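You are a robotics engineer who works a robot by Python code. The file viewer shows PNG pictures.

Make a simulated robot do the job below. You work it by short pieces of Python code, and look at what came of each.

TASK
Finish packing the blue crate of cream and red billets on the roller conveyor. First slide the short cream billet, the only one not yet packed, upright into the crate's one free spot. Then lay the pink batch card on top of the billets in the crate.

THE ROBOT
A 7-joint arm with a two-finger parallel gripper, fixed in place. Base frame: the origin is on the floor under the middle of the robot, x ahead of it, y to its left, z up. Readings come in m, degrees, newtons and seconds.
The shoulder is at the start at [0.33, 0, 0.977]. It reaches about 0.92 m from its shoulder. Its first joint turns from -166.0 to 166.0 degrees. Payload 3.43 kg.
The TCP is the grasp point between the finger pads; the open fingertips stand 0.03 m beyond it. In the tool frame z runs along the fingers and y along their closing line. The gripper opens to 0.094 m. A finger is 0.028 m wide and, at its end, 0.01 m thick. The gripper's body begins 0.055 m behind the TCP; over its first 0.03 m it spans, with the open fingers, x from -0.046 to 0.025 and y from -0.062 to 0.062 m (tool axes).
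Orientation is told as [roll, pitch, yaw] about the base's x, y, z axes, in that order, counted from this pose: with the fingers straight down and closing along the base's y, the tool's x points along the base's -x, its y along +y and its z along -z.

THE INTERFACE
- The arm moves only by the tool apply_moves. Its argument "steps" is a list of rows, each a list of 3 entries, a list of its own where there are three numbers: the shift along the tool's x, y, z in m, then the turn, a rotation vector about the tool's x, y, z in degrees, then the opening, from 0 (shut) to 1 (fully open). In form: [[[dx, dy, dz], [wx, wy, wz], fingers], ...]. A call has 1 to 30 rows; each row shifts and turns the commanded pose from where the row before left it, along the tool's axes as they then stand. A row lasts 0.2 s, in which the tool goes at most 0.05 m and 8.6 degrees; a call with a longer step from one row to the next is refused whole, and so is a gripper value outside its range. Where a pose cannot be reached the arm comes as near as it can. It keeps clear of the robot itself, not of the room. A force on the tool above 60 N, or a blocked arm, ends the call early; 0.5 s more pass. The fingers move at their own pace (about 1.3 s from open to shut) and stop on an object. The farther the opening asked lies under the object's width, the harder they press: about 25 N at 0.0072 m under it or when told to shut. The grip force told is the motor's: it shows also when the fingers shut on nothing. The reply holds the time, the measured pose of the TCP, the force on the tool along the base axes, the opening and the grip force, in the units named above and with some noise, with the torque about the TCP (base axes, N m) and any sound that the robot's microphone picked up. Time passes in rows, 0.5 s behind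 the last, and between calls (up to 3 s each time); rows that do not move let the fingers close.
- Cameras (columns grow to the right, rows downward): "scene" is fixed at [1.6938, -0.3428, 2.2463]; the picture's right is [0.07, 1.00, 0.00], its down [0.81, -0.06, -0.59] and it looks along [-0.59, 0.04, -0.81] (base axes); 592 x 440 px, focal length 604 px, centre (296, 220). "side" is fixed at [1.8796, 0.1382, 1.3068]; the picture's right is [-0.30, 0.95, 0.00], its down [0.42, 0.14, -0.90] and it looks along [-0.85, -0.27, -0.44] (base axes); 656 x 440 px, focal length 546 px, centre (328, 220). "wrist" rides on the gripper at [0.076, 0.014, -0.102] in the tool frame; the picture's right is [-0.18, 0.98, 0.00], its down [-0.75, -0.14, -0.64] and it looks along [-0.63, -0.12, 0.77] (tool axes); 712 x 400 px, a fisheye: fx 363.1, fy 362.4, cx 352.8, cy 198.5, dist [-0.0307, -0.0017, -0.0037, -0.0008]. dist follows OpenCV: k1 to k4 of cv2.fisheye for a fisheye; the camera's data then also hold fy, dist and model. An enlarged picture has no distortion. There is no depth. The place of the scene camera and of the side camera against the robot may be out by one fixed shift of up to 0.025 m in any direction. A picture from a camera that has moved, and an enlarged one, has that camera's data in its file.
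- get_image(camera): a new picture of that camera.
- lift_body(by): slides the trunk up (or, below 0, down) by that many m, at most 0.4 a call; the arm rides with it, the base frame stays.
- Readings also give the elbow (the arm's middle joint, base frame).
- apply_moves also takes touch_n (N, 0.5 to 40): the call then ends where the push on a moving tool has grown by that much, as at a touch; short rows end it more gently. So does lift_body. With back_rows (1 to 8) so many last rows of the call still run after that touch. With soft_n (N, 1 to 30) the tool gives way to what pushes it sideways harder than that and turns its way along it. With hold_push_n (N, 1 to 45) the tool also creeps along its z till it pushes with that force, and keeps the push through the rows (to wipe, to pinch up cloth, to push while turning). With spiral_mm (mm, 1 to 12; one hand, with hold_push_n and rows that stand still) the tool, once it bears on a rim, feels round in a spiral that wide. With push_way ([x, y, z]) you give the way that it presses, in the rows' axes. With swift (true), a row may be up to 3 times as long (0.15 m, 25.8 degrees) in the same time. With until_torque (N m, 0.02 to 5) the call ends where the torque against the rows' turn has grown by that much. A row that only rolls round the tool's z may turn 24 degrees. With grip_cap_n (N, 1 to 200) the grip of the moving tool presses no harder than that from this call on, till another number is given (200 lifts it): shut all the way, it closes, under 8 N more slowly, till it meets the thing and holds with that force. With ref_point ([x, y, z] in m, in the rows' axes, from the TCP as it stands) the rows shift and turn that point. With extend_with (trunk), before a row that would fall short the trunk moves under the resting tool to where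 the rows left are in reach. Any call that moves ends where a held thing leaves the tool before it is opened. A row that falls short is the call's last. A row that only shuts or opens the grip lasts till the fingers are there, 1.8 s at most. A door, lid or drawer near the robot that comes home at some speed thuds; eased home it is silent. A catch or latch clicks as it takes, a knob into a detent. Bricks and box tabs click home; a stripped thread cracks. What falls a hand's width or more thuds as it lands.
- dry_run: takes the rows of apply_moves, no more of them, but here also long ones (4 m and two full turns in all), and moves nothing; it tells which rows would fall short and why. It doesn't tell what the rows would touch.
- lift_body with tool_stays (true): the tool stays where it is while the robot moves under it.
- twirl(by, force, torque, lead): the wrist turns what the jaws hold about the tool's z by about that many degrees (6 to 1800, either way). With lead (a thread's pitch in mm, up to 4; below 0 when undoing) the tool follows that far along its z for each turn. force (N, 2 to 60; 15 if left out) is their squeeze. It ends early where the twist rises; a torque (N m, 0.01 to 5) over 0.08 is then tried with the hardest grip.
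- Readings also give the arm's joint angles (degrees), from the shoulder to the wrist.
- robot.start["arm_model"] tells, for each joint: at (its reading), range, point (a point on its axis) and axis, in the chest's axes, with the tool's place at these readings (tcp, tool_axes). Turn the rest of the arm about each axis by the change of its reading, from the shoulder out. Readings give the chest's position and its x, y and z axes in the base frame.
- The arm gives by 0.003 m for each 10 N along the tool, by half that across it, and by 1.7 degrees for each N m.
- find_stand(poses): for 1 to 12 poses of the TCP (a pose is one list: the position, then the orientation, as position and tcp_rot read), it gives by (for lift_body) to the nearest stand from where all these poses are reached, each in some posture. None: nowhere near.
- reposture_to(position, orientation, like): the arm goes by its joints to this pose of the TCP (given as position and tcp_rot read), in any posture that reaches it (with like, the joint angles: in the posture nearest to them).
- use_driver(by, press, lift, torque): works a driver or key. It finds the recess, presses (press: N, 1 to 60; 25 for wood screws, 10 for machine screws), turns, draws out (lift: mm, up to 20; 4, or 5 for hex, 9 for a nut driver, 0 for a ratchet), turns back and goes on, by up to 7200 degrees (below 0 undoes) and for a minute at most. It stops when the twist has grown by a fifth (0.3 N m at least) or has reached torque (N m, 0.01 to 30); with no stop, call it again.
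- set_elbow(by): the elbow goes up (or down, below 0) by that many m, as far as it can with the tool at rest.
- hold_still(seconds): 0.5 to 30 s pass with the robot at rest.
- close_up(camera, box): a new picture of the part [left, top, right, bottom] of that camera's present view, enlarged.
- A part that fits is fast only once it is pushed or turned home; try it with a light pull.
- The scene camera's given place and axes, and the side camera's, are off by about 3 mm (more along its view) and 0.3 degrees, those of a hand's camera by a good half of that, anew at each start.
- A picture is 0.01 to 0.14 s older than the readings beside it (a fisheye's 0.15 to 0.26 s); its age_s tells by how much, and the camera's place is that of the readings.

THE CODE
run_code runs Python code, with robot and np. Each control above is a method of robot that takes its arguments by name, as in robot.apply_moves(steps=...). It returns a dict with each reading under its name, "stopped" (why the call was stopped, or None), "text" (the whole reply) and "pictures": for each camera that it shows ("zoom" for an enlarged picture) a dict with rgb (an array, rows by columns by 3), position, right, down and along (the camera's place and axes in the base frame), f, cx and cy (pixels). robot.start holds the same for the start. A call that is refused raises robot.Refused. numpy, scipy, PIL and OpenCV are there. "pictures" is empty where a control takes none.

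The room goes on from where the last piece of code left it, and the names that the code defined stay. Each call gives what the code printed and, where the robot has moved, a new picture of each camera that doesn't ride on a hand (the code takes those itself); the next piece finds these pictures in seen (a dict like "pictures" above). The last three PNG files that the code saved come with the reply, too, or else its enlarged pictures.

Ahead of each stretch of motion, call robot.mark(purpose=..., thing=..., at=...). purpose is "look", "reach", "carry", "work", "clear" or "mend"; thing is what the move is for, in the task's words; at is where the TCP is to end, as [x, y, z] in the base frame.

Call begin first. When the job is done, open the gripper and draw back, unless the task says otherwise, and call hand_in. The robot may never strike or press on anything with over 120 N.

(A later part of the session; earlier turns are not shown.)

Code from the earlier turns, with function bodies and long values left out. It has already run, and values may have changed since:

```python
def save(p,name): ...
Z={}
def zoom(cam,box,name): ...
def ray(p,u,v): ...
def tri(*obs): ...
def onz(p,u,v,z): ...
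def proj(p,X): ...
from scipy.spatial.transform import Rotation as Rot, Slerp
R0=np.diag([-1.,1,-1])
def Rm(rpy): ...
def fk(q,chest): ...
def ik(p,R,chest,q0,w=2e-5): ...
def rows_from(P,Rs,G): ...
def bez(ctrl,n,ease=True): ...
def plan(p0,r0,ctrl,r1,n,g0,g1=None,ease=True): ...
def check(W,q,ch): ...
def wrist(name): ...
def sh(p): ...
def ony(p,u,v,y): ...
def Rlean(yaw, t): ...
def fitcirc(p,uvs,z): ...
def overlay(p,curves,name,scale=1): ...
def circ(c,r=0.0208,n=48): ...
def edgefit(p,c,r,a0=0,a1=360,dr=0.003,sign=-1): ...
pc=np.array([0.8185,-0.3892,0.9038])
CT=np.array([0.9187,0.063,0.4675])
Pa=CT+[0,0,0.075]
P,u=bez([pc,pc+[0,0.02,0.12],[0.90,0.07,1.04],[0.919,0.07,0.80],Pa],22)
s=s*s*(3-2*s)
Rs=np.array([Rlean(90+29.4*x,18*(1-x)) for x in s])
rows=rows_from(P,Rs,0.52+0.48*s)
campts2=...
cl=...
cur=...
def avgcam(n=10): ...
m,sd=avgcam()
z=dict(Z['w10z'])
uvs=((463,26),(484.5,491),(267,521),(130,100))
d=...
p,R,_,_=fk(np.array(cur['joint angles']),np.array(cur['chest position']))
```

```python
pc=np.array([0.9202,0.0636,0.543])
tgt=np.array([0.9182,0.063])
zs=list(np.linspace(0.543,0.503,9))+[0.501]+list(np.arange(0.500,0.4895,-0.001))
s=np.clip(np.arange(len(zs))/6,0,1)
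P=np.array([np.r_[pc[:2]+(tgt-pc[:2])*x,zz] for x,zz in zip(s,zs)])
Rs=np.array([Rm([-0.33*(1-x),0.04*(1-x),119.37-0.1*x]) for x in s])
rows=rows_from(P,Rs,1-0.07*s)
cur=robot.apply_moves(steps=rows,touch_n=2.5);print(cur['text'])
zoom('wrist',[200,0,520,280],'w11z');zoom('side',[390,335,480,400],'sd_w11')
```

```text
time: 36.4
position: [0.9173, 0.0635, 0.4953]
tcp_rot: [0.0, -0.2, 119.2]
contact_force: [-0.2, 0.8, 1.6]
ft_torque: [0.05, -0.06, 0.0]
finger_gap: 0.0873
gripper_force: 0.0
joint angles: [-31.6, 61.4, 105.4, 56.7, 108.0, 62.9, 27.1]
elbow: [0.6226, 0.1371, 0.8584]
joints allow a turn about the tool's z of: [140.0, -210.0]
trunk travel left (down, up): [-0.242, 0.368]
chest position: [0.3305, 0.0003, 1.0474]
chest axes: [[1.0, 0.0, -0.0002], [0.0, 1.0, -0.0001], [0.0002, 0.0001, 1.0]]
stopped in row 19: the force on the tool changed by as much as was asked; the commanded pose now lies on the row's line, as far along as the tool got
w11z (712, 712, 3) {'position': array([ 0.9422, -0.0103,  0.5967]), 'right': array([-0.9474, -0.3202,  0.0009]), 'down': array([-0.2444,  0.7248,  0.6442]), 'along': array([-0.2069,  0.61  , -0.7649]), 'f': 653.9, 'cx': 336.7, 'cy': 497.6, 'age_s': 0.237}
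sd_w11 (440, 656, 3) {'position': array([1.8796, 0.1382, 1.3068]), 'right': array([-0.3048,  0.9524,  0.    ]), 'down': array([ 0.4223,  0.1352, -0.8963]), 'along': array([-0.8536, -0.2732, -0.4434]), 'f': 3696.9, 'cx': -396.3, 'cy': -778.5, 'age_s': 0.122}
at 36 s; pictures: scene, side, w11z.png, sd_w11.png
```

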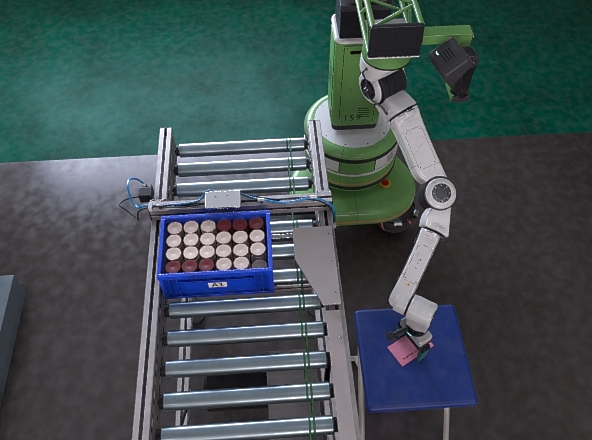

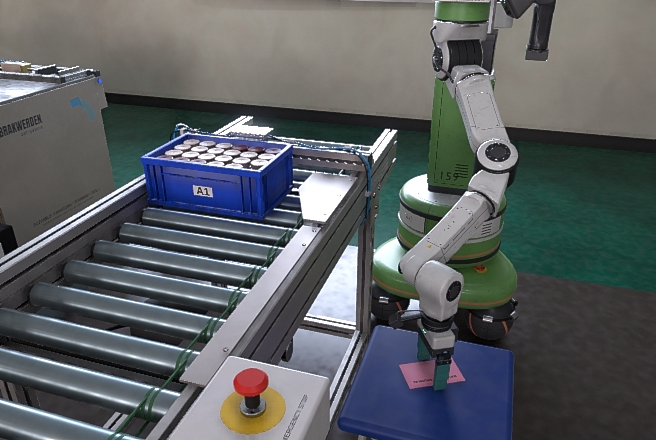

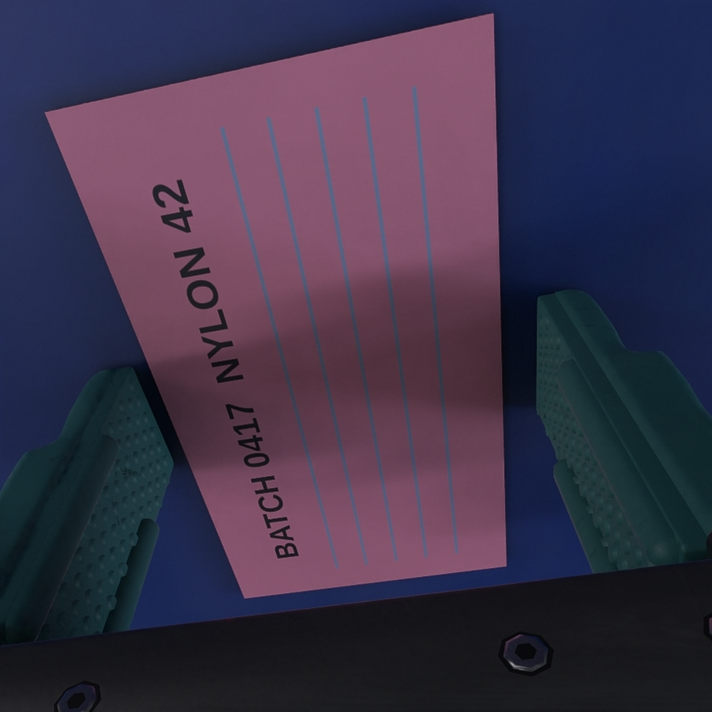

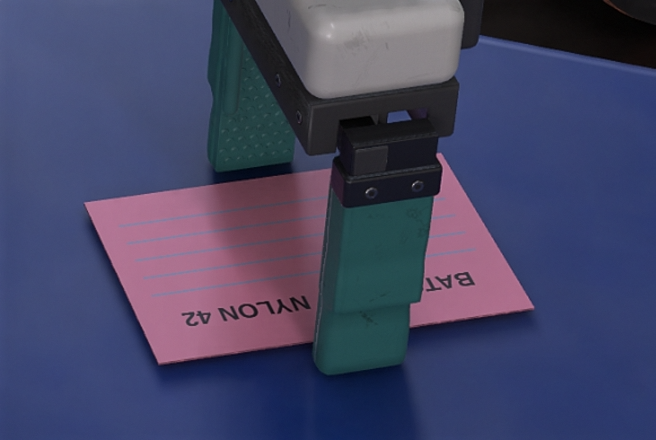

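```python
cur=robot.apply_moves(steps=[[[0,0,0.0007],[0,0,0],0.93],[[0,0,0],[0,0,0],0.72],[[0,0,0],[0,0,0],0.72]],grip_cap_n=7);print(cur['text'])
zoom('wrist',[200,0,520,280],'w12z');zoom('side',[390,335,480,400],'sd_w12')
```

```text
time: 38.4
position: [0.9177, 0.063, 0.4953]
tcp_rot: [0.0, -0.1, 119.4]
contact_force: [1.1, -0.1, 1.4]
mean force: [-0.17, 1.01, 1.5]
ft_torque: [-0.04, 0.01, 0.0]
finger_gap: 0.0756
gripper_force: 6.9
joint angles: [-31.5, 61.4, 105.3, 56.6, 107.9, 62.9, 27.2]
elbow: [0.6226, 0.1371, 0.8584]
joints allow a turn about the tool's z of: [140.0, -210.0]
trunk travel left (down, up): [-0.242, 0.368]
chest position: [0.3305, 0.0003, 1.0474]
chest axes: [[1.0, 0.0, -0.0002], [0.0, 1.0, -0.0001], [0.0002, 0.0001, 1.0]]
w12z (712, 712, 3) {'position': array([ 0.9425, -0.0107,  0.5967]), 'right': array([-0.9474, -0.3202,  0.0007]), 'down': array([-0.2446,  0.7251,  0.6438]), 'along': array([-0.2067,  0.6096, -0.7652]), 'f': 653.9, 'cx': 336.7, 'cy': 497.6, 'age_s': 0.228}
sd_w12 (440, 656, 3) {'position': array([1.8796, 0.1382, 1.3068]), 'right': array([-0.3048,  0.9524,  0.    ]), 'down': array([ 0.4223,  0.1352, -0.8963]), 'along': array([-0.8536, -0.2732, -0.4434]), 'f': 3696.9, 'cx': -396.3, 'cy': -778.5, 'age_s': 0.113}
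at 38 s; pictures: scene, side, w12z.png, sd_w12.png
```

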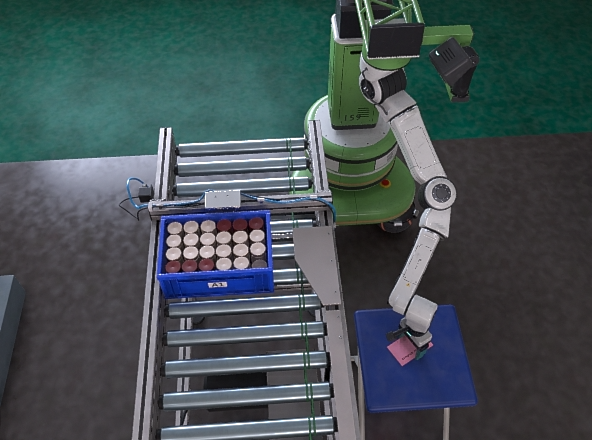

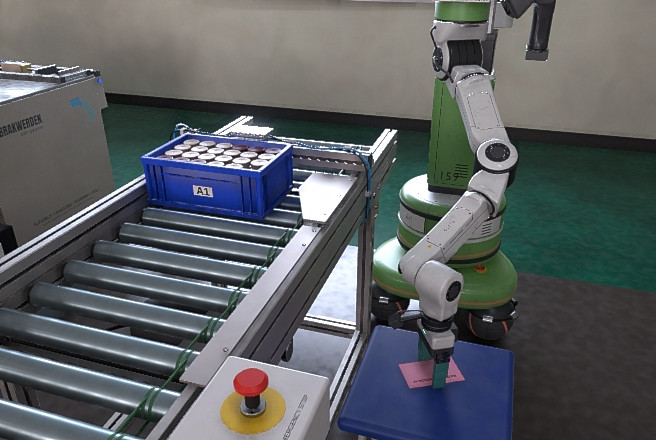

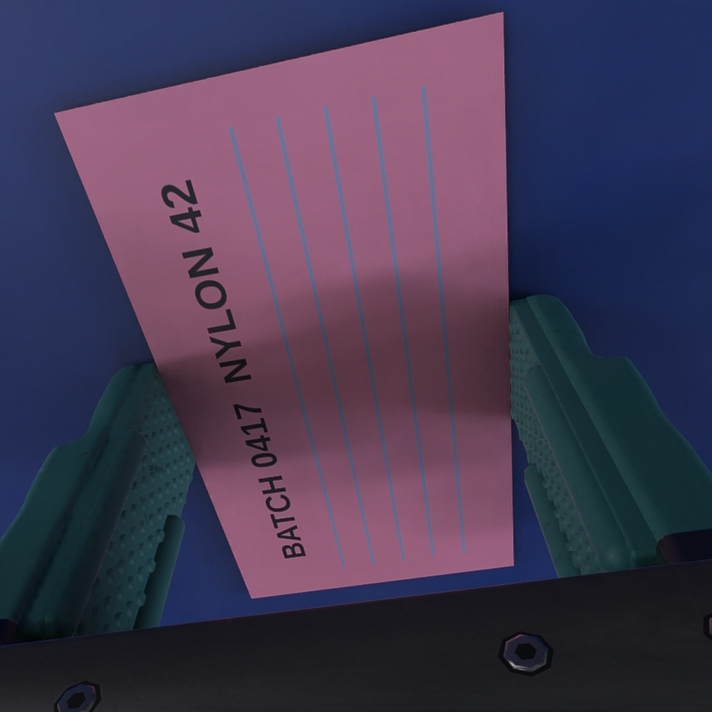

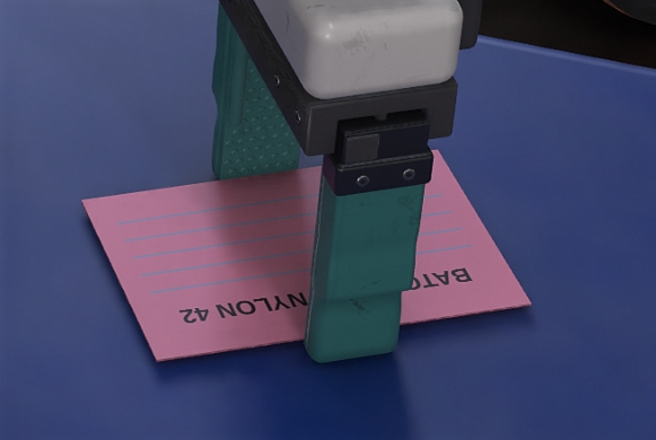

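```python
def pink(p):
    im=np.asarray(p['rgb']).astype(float);return (im[...,0]>im[...,1]*1.25)&(im[...,0]>im[...,2]*1.03)&(im[...,2]>im[...,1]*1.05)&(im[...,0]>50)
Pend=np.array([0.753,-0.508,0.8885])
robot.mark(purpose='carry',thing='pink batch card',at=[float(x) for x in Pend])
cur=robot.apply_moves(steps=[[[0,0,-d],[0,0,0],0.72] for d in (0.003,0.007,0.012,0.014,0.009)]);print(cur['text'])
z=zoom('wrist',[200,0,520,280],'w13z')
A=pink(Z['w12z']);B=pink(z);iou=(A&B).sum()/(A|B).sum();print('iou',iou)
pc=np.array([0.9178,0.063,0.540])
Pa=Pend+[0,0,0.03]
P,u=bez([pc,[0.918,0.07,0.85],[0.90,0.08,1.08],[0.76,-0.49,1.04],Pa],28)
s=np.clip((u-0.1)/0.8,0,1);s=s*s*(3-2*s)
Rs=np.array([Rm([0,-0.1*(1-x),119.3-29.3*x]) for x in s])
rows=rows_from(P,Rs,np.full(len(P),0.72))
pts3=np.vstack([campts2,[[x,y,0.03] for x in (-0.065,0.065) for y in (-0.04,0.04)]])
cl=min(np.hypot(np.maximum(C[:,1]+0.163,0),np.maximum(C[:,2]-0.817,0)).min() for C in (pts3@R_.T+p_ for p_,R_ in zip(P,Rs)));print('rail clearance',cl,P[-10:])
d=robot.dry_run(steps=rows+[[[0,0,0.03],[0,0,0],0.72]])['text'];print(d)
if iou>0.93 and cur['finger_gap']>0.073 and not cur['stopped'] and cl>0.04 and d.startswith('every'):
    cur=robot.apply_moves(steps=rows);print(cur['text'],Pa)
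    wrist('w14');zoom('side',[130,95,310,215],'sd_w14');zoom('wrist',[200,0,520,280],'w14z')
```

```text
time: 39.9
position: [0.9167, 0.0623, 0.539]
tcp_rot: [0.1, -0.1, 119.3]
contact_force: [0.0, 0.8, 0.5]
ft_torque: [-0.02, -0.03, -0.01]
finger_gap: 0.0756
gripper_force: 7.3
joint angles: [-36.2, 65.2, 105.4, 67.1, 108.5, 67.4, 22.6]
elbow: [0.6203, 0.1686, 0.8796]
joints allow a turn about the tool's z of: [150.0, -210.0]
trunk travel left (down, up): [-0.242, 0.368]
chest position: [0.3305, 0.0003, 1.0474]
chest axes: [[1.0, 0.0, -0.0002], [0.0, 1.0, 0.0], [0.0002, 0.0, 1.0]]
w13z (712, 712, 3) {'position': array([ 0.9401, -0.0111,  0.6407]), 'right': array([-0.9466, -0.3223,  0.0024]), 'down': array([-0.2452,  0.725 ,  0.6435]), 'along': array([-0.2092,  0.6086, -0.7655]), 'f': 653.9, 'cx': 336.7, 'cy': 497.6, 'age_s': 0.238}
iou 0.9947896218690058
rail clearance 0.07150000000000001 [[ 0.8185 -0.2593  1.0028]
 [ 0.8088 -0.296   1.003 ]
 [ 0.7991 -0.3327  1.0007]
 [ 0.7896 -0.3692  0.9959]
 [ 0.7802 -0.4051  0.9881]
 [ 0.7711 -0.4403  0.9768]
 [ 0.7624 -0.4735  0.9606]
 [ 0.7567 -0.4952  0.9432]
 [ 0.7538 -0.5054  0.9276]
 [ 0.753  -0.508   0.9185]]
every row is in reach
time: 46.1
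position: [0.7523, -0.5051, 0.9182]
tcp_rot: [0.5, 0.1, 90.3]
contact_force: [0.0, -0.2, -0.1]
ft_torque: [-0.02, -0.01, -0.01]
finger_gap: 0.0756
gripper_force: 6.1
joint angles: [23.0, 99.2, 91.2, 66.9, 80.7, 92.4, -0.2]
elbow: [0.6539, -0.1773, 1.1073]
joints allow a turn about the tool's z of: [170.0, -170.0]
trunk travel left (down, up): [-0.242, 0.368]
chest position: [0.3312, -0.0012, 1.0459]
chest axes: [[1.0, -0.0001, -0.0002], [0.0001, 1.0, 0.0001], [0.0002, -0.0001, 1.0]] [ 0.753  -0.508   0.9185]
sd_w14 (440, 656, 3) {'position': array([1.8796, 0.1382, 1.3068]), 'right': array([-0.3048,  0.9524,  0.    ]), 'down': array([ 0.4223,  0.1352, -0.8963]), 'along': array([-0.8536, -0.2732, -0.4434]), 'f': 1990.4, 'cx': 721.6, 'cy': 456.9, 'age_s': 0.112}
w14z (712, 712, 3) {'position': array([ 0.7399, -0.584 ,  1.0209]), 'right': array([-0.9836,  0.1803,  0.0074]), 'down': array([0.1434, 0.7564, 0.6382]), 'along': array([ 0.1095,  0.6289, -0.7698]), 'f': 653.9, 'cx': 336.7, 'cy': 497.6, 'age_s': 0.227}
at 46 s; pictures: scene, side, w14.png, sd_w14.png, w14z.png
```

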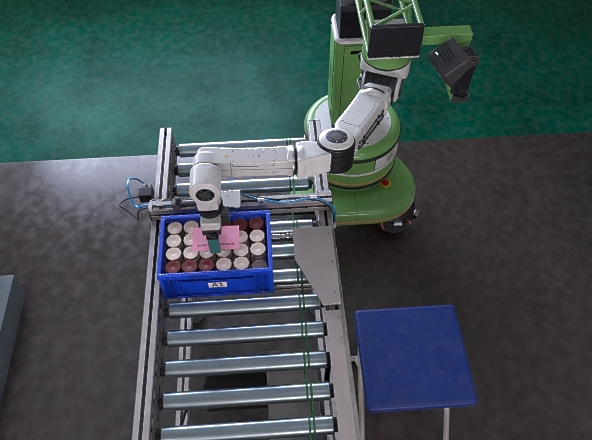

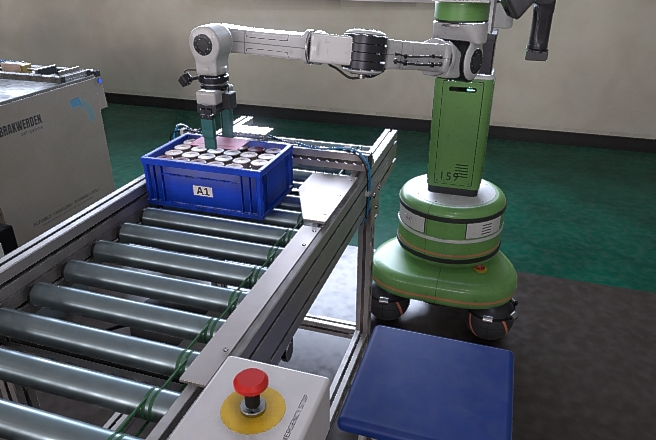

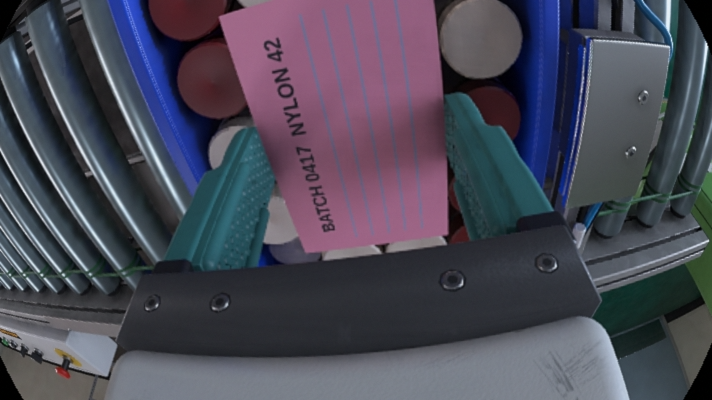

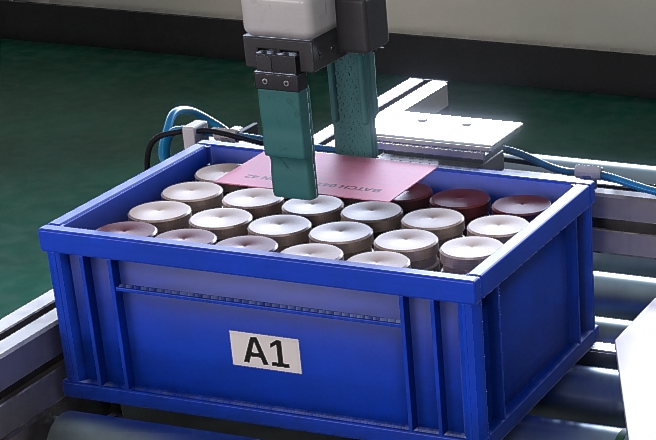

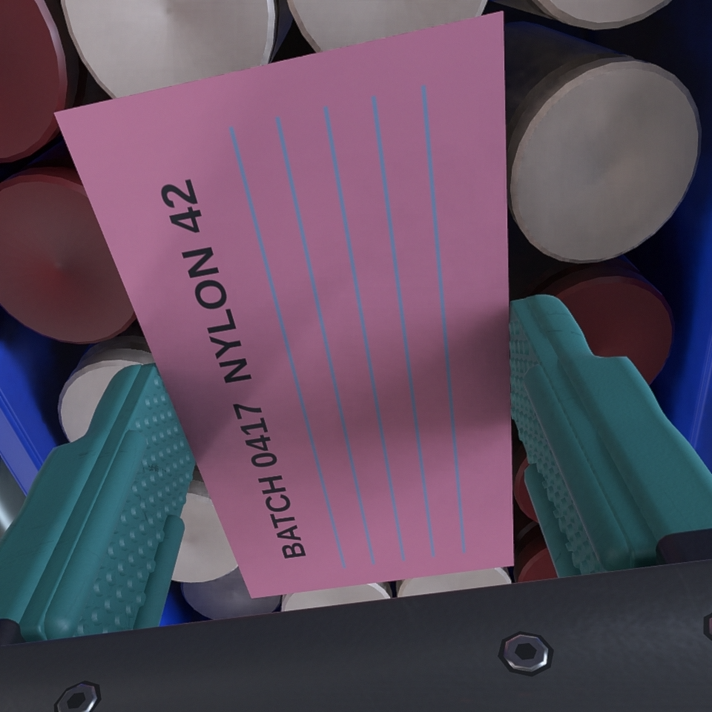

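```python
pc=np.array([0.7527,-0.506,0.9183])
tgt=np.array([0.753,-0.509])
zs=list(np.linspace(0.9183,0.894,6))+[0.892]+list(np.arange(0.891,0.8845,-0.001))
s=np.clip(np.arange(len(zs))/5,0,1)
P=np.array([np.r_[pc[:2]+(tgt-pc[:2])*x,zz] for x,zz in zip(s,zs)])
Rs=np.array([Rm([0.45*(1-x),0.1*(1-x),90.3-0.3*x]) for x in s])
cur=robot.apply_moves(steps=rows_from(P,Rs,np.full(len(P),0.72)),touch_n=1.5);print(cur['text'])
zoom('side',[130,95,310,215],'sd_w15');zoom('wrist',[200,0,520,280],'w15z')
```

```text
time: 48.7
position: [0.7537, -0.511, 0.8909]
tcp_rot: [-0.1, 0.1, 89.7]
contact_force: [0.4, 0.4, -0.5]
ft_torque: [-0.02, -0.01, 0.01]
finger_gap: 0.0756
gripper_force: 6.6
joint angles: [23.3, 97.1, 92.8, 67.1, 82.5, 90.0, 0.1]
elbow: [0.6531, -0.1792, 1.0898]
joints allow a turn about the tool's z of: [170.0, -170.0]
trunk travel left (down, up): [-0.241, 0.369]
chest position: [0.3312, -0.0012, 1.0459]
chest axes: [[1.0, 0.0, -0.0002], [0.0, 1.0, 0.0001], [0.0002, -0.0001, 1.0]]
stopped in row 11: the force on the tool changed by as much as was asked; the commanded pose now lies on the row's line, as far along as the tool got
sd_w15 (440, 656, 3) {'position': array([1.8796, 0.1382, 1.3068]), 'right': array([-0.3048,  0.9524,  0.    ]), 'down': array([ 0.4223,  0.1352, -0.8963]), 'along': array([-0.8536, -0.2732, -0.4434]), 'f': 1990.4, 'cx': 721.6, 'cy': 456.9, 'age_s': 0.113}
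w15z (712, 712, 3) {'position': array([ 0.7395, -0.5862,  0.9927]), 'right': array([-0.9817,  0.1902, -0.0013]), 'down': array([0.1456, 0.7559, 0.6383]), 'along': array([ 0.1224,  0.6264, -0.7698]), 'f': 653.9, 'cx': 336.7, 'cy': 497.6, 'age_s': 0.229}
at 49 s; pictures: scene, side, sd_w15.png, w15z.png
```

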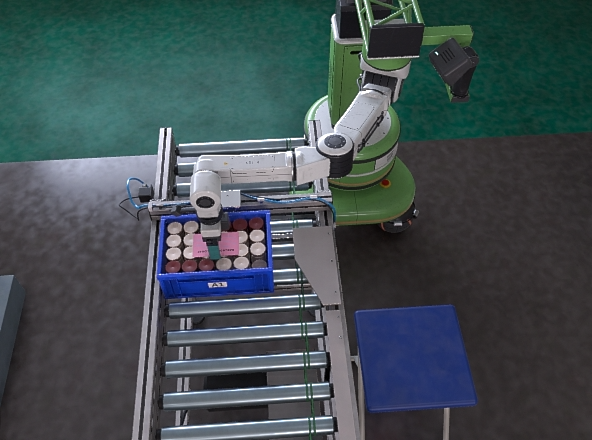

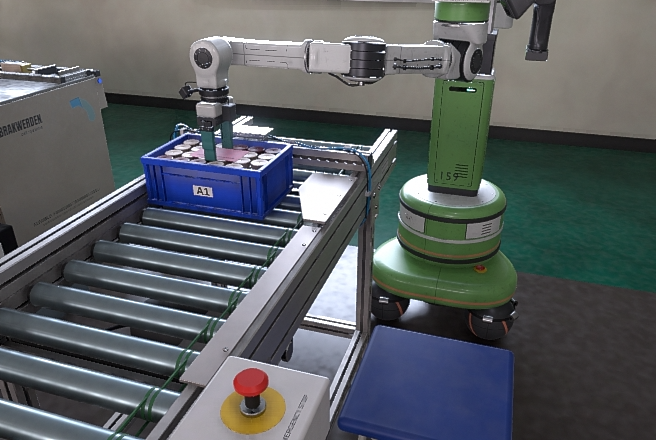

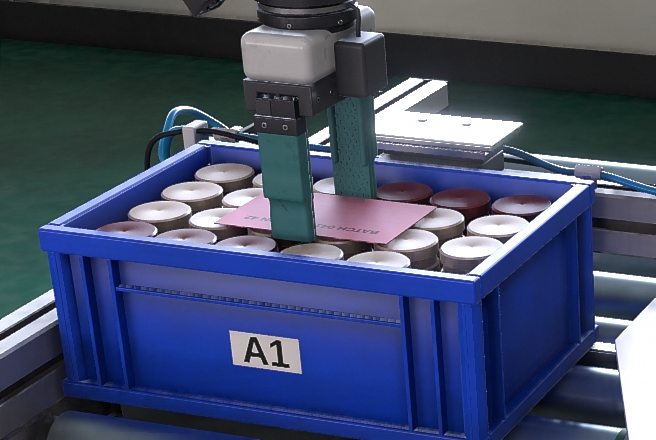

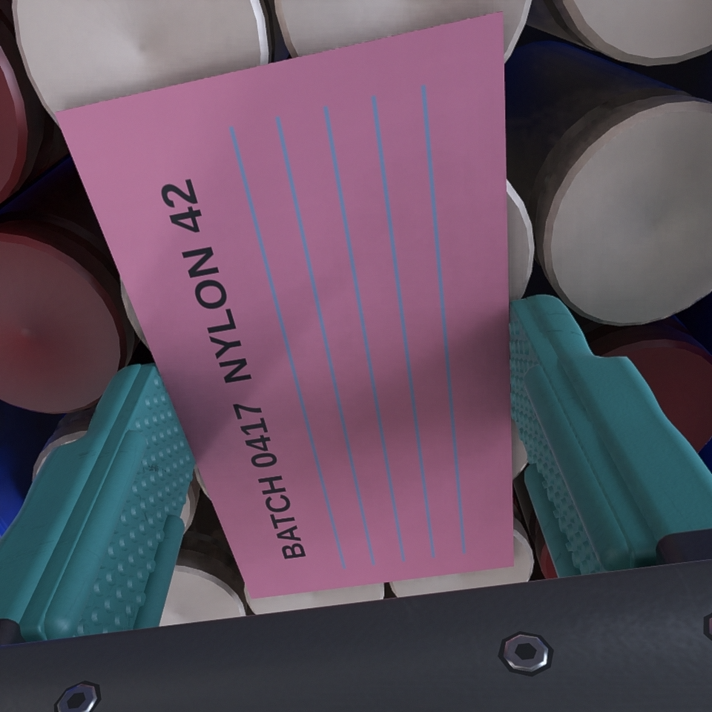

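```python
robot.mark(purpose='clear',thing='pink batch card',at=[0.753,-0.511,1.03])
rows=[[[0,0,0],[0,0,0],0.88]]+[[[0,0,-d],[0,0,0],g] for d,g in zip((0.006,0.014,0.025,0.03,0.03,0.023,0.012),(0.92,0.96,1,1,1,1,1))]
d=robot.dry_run(steps=rows)['text'];print(d)
if d.startswith('every'):
    cur=robot.apply_moves(steps=rows);print(cur['text'])
    zoom('side',[130,115,310,230],'sd_end');zoom('scene',[150,195,290,305],'sc_end');zoom('wrist',[170,0,540,260],'w_end')
```

```text
every row is in reach
time: 51.3
position: [0.7527, -0.5094, 1.0307]
tcp_rot: [-0.1, 0.1, 89.7]
contact_force: [-0.2, -0.2, 0.0]
ft_torque: [-0.01, 0.0, 0.02]
finger_gap: 0.0938
gripper_force: 0.0
joint angles: [27.9, 107.6, 87.6, 55.4, 76.8, 101.6, 5.2]
elbow: [0.6232, -0.1992, 1.1573]
joints allow a turn about the tool's z of: [160.0, -180.0]
trunk travel left (down, up): [-0.241, 0.369]
chest position: [0.3312, -0.0012, 1.046]
chest axes: [[1.0, 0.0, -0.0002], [0.0, 1.0, 0.0001], [0.0002, -0.0001, 1.0]]
sd_end (440, 656, 3) {'position': array([1.8796, 0.1382, 1.3068]), 'right': array([-0.3048,  0.9524,  0.    ]), 'down': array([ 0.4223,  0.1352, -0.8963]), 'along': array([-0.8536, -0.2732, -0.4434]), 'f': 1990.4, 'cx': 721.6, 'cy': 393.1, 'age_s': 0.135}
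sc_end (440, 592, 3) {'position': array([ 1.6938, -0.3428,  2.2463]), 'right': array([0.0684, 0.9977, 0.    ]), 'down': array([ 0.8062, -0.0553, -0.5891]), 'along': array([-0.5877,  0.0403, -0.8081]), 'f': 2417.8, 'cx': 600.0, 'cy': 100.0, 'age_s': 0.115}
w_end (712, 712, 3) {'position': array([ 0.7374, -0.5853,  1.1327]), 'right': array([-0.9819,  0.1894, -0.0027]), 'down': array([0.144 , 0.7557, 0.6389]), 'along': array([ 0.123 ,  0.6269, -0.7693]), 'f': 546.9, 'cx': 350.5, 'cy': 495.6, 'age_s': 0.217}
at 51 s; pictures: scene, side, sd_end.png, sc_end.png, w_end.png
```

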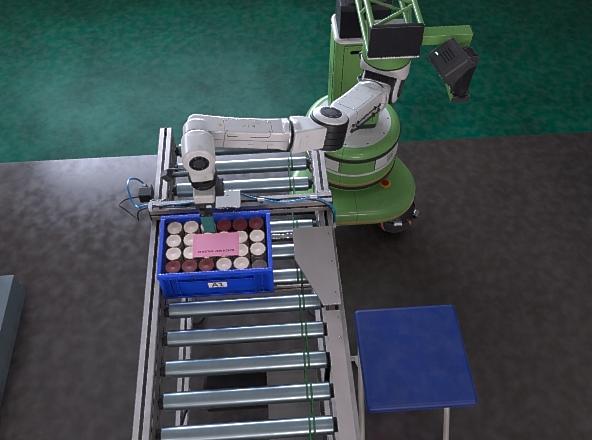

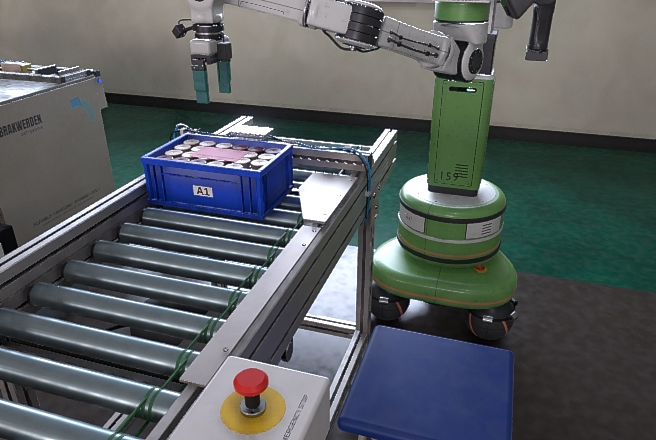

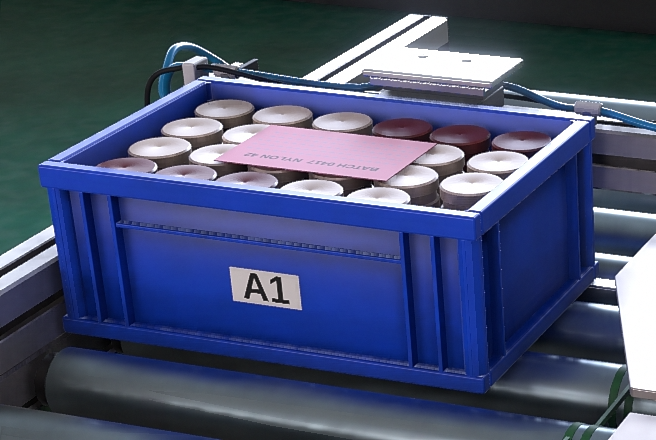

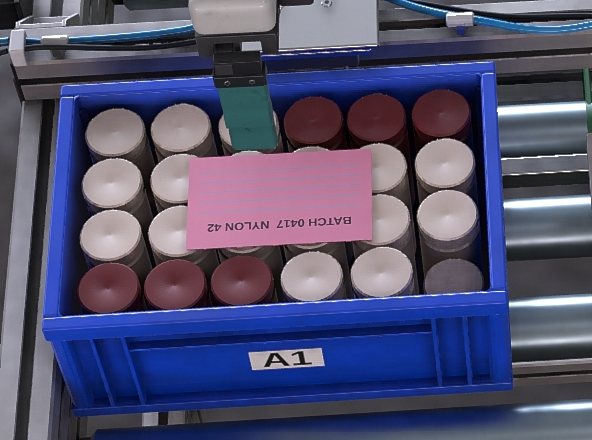

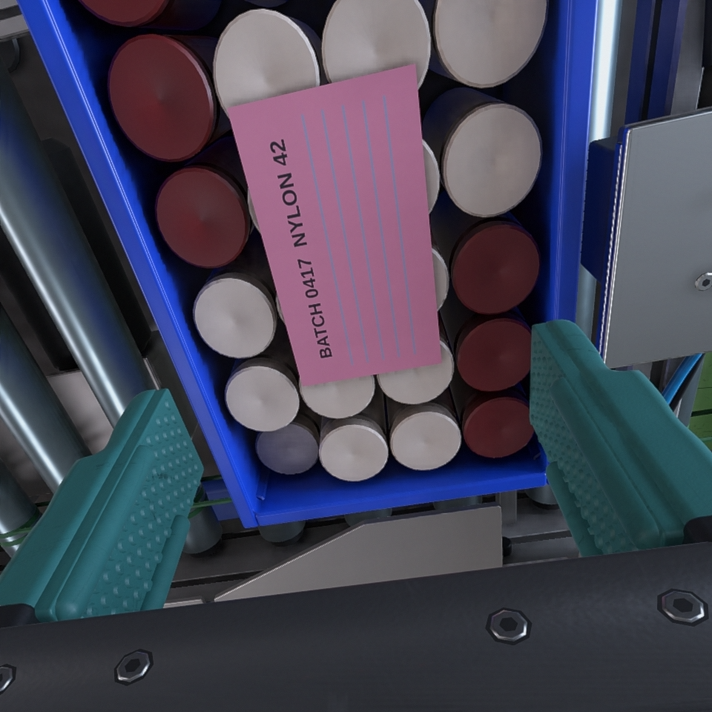

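Request:
hand_in()

```text
Handed in.
```

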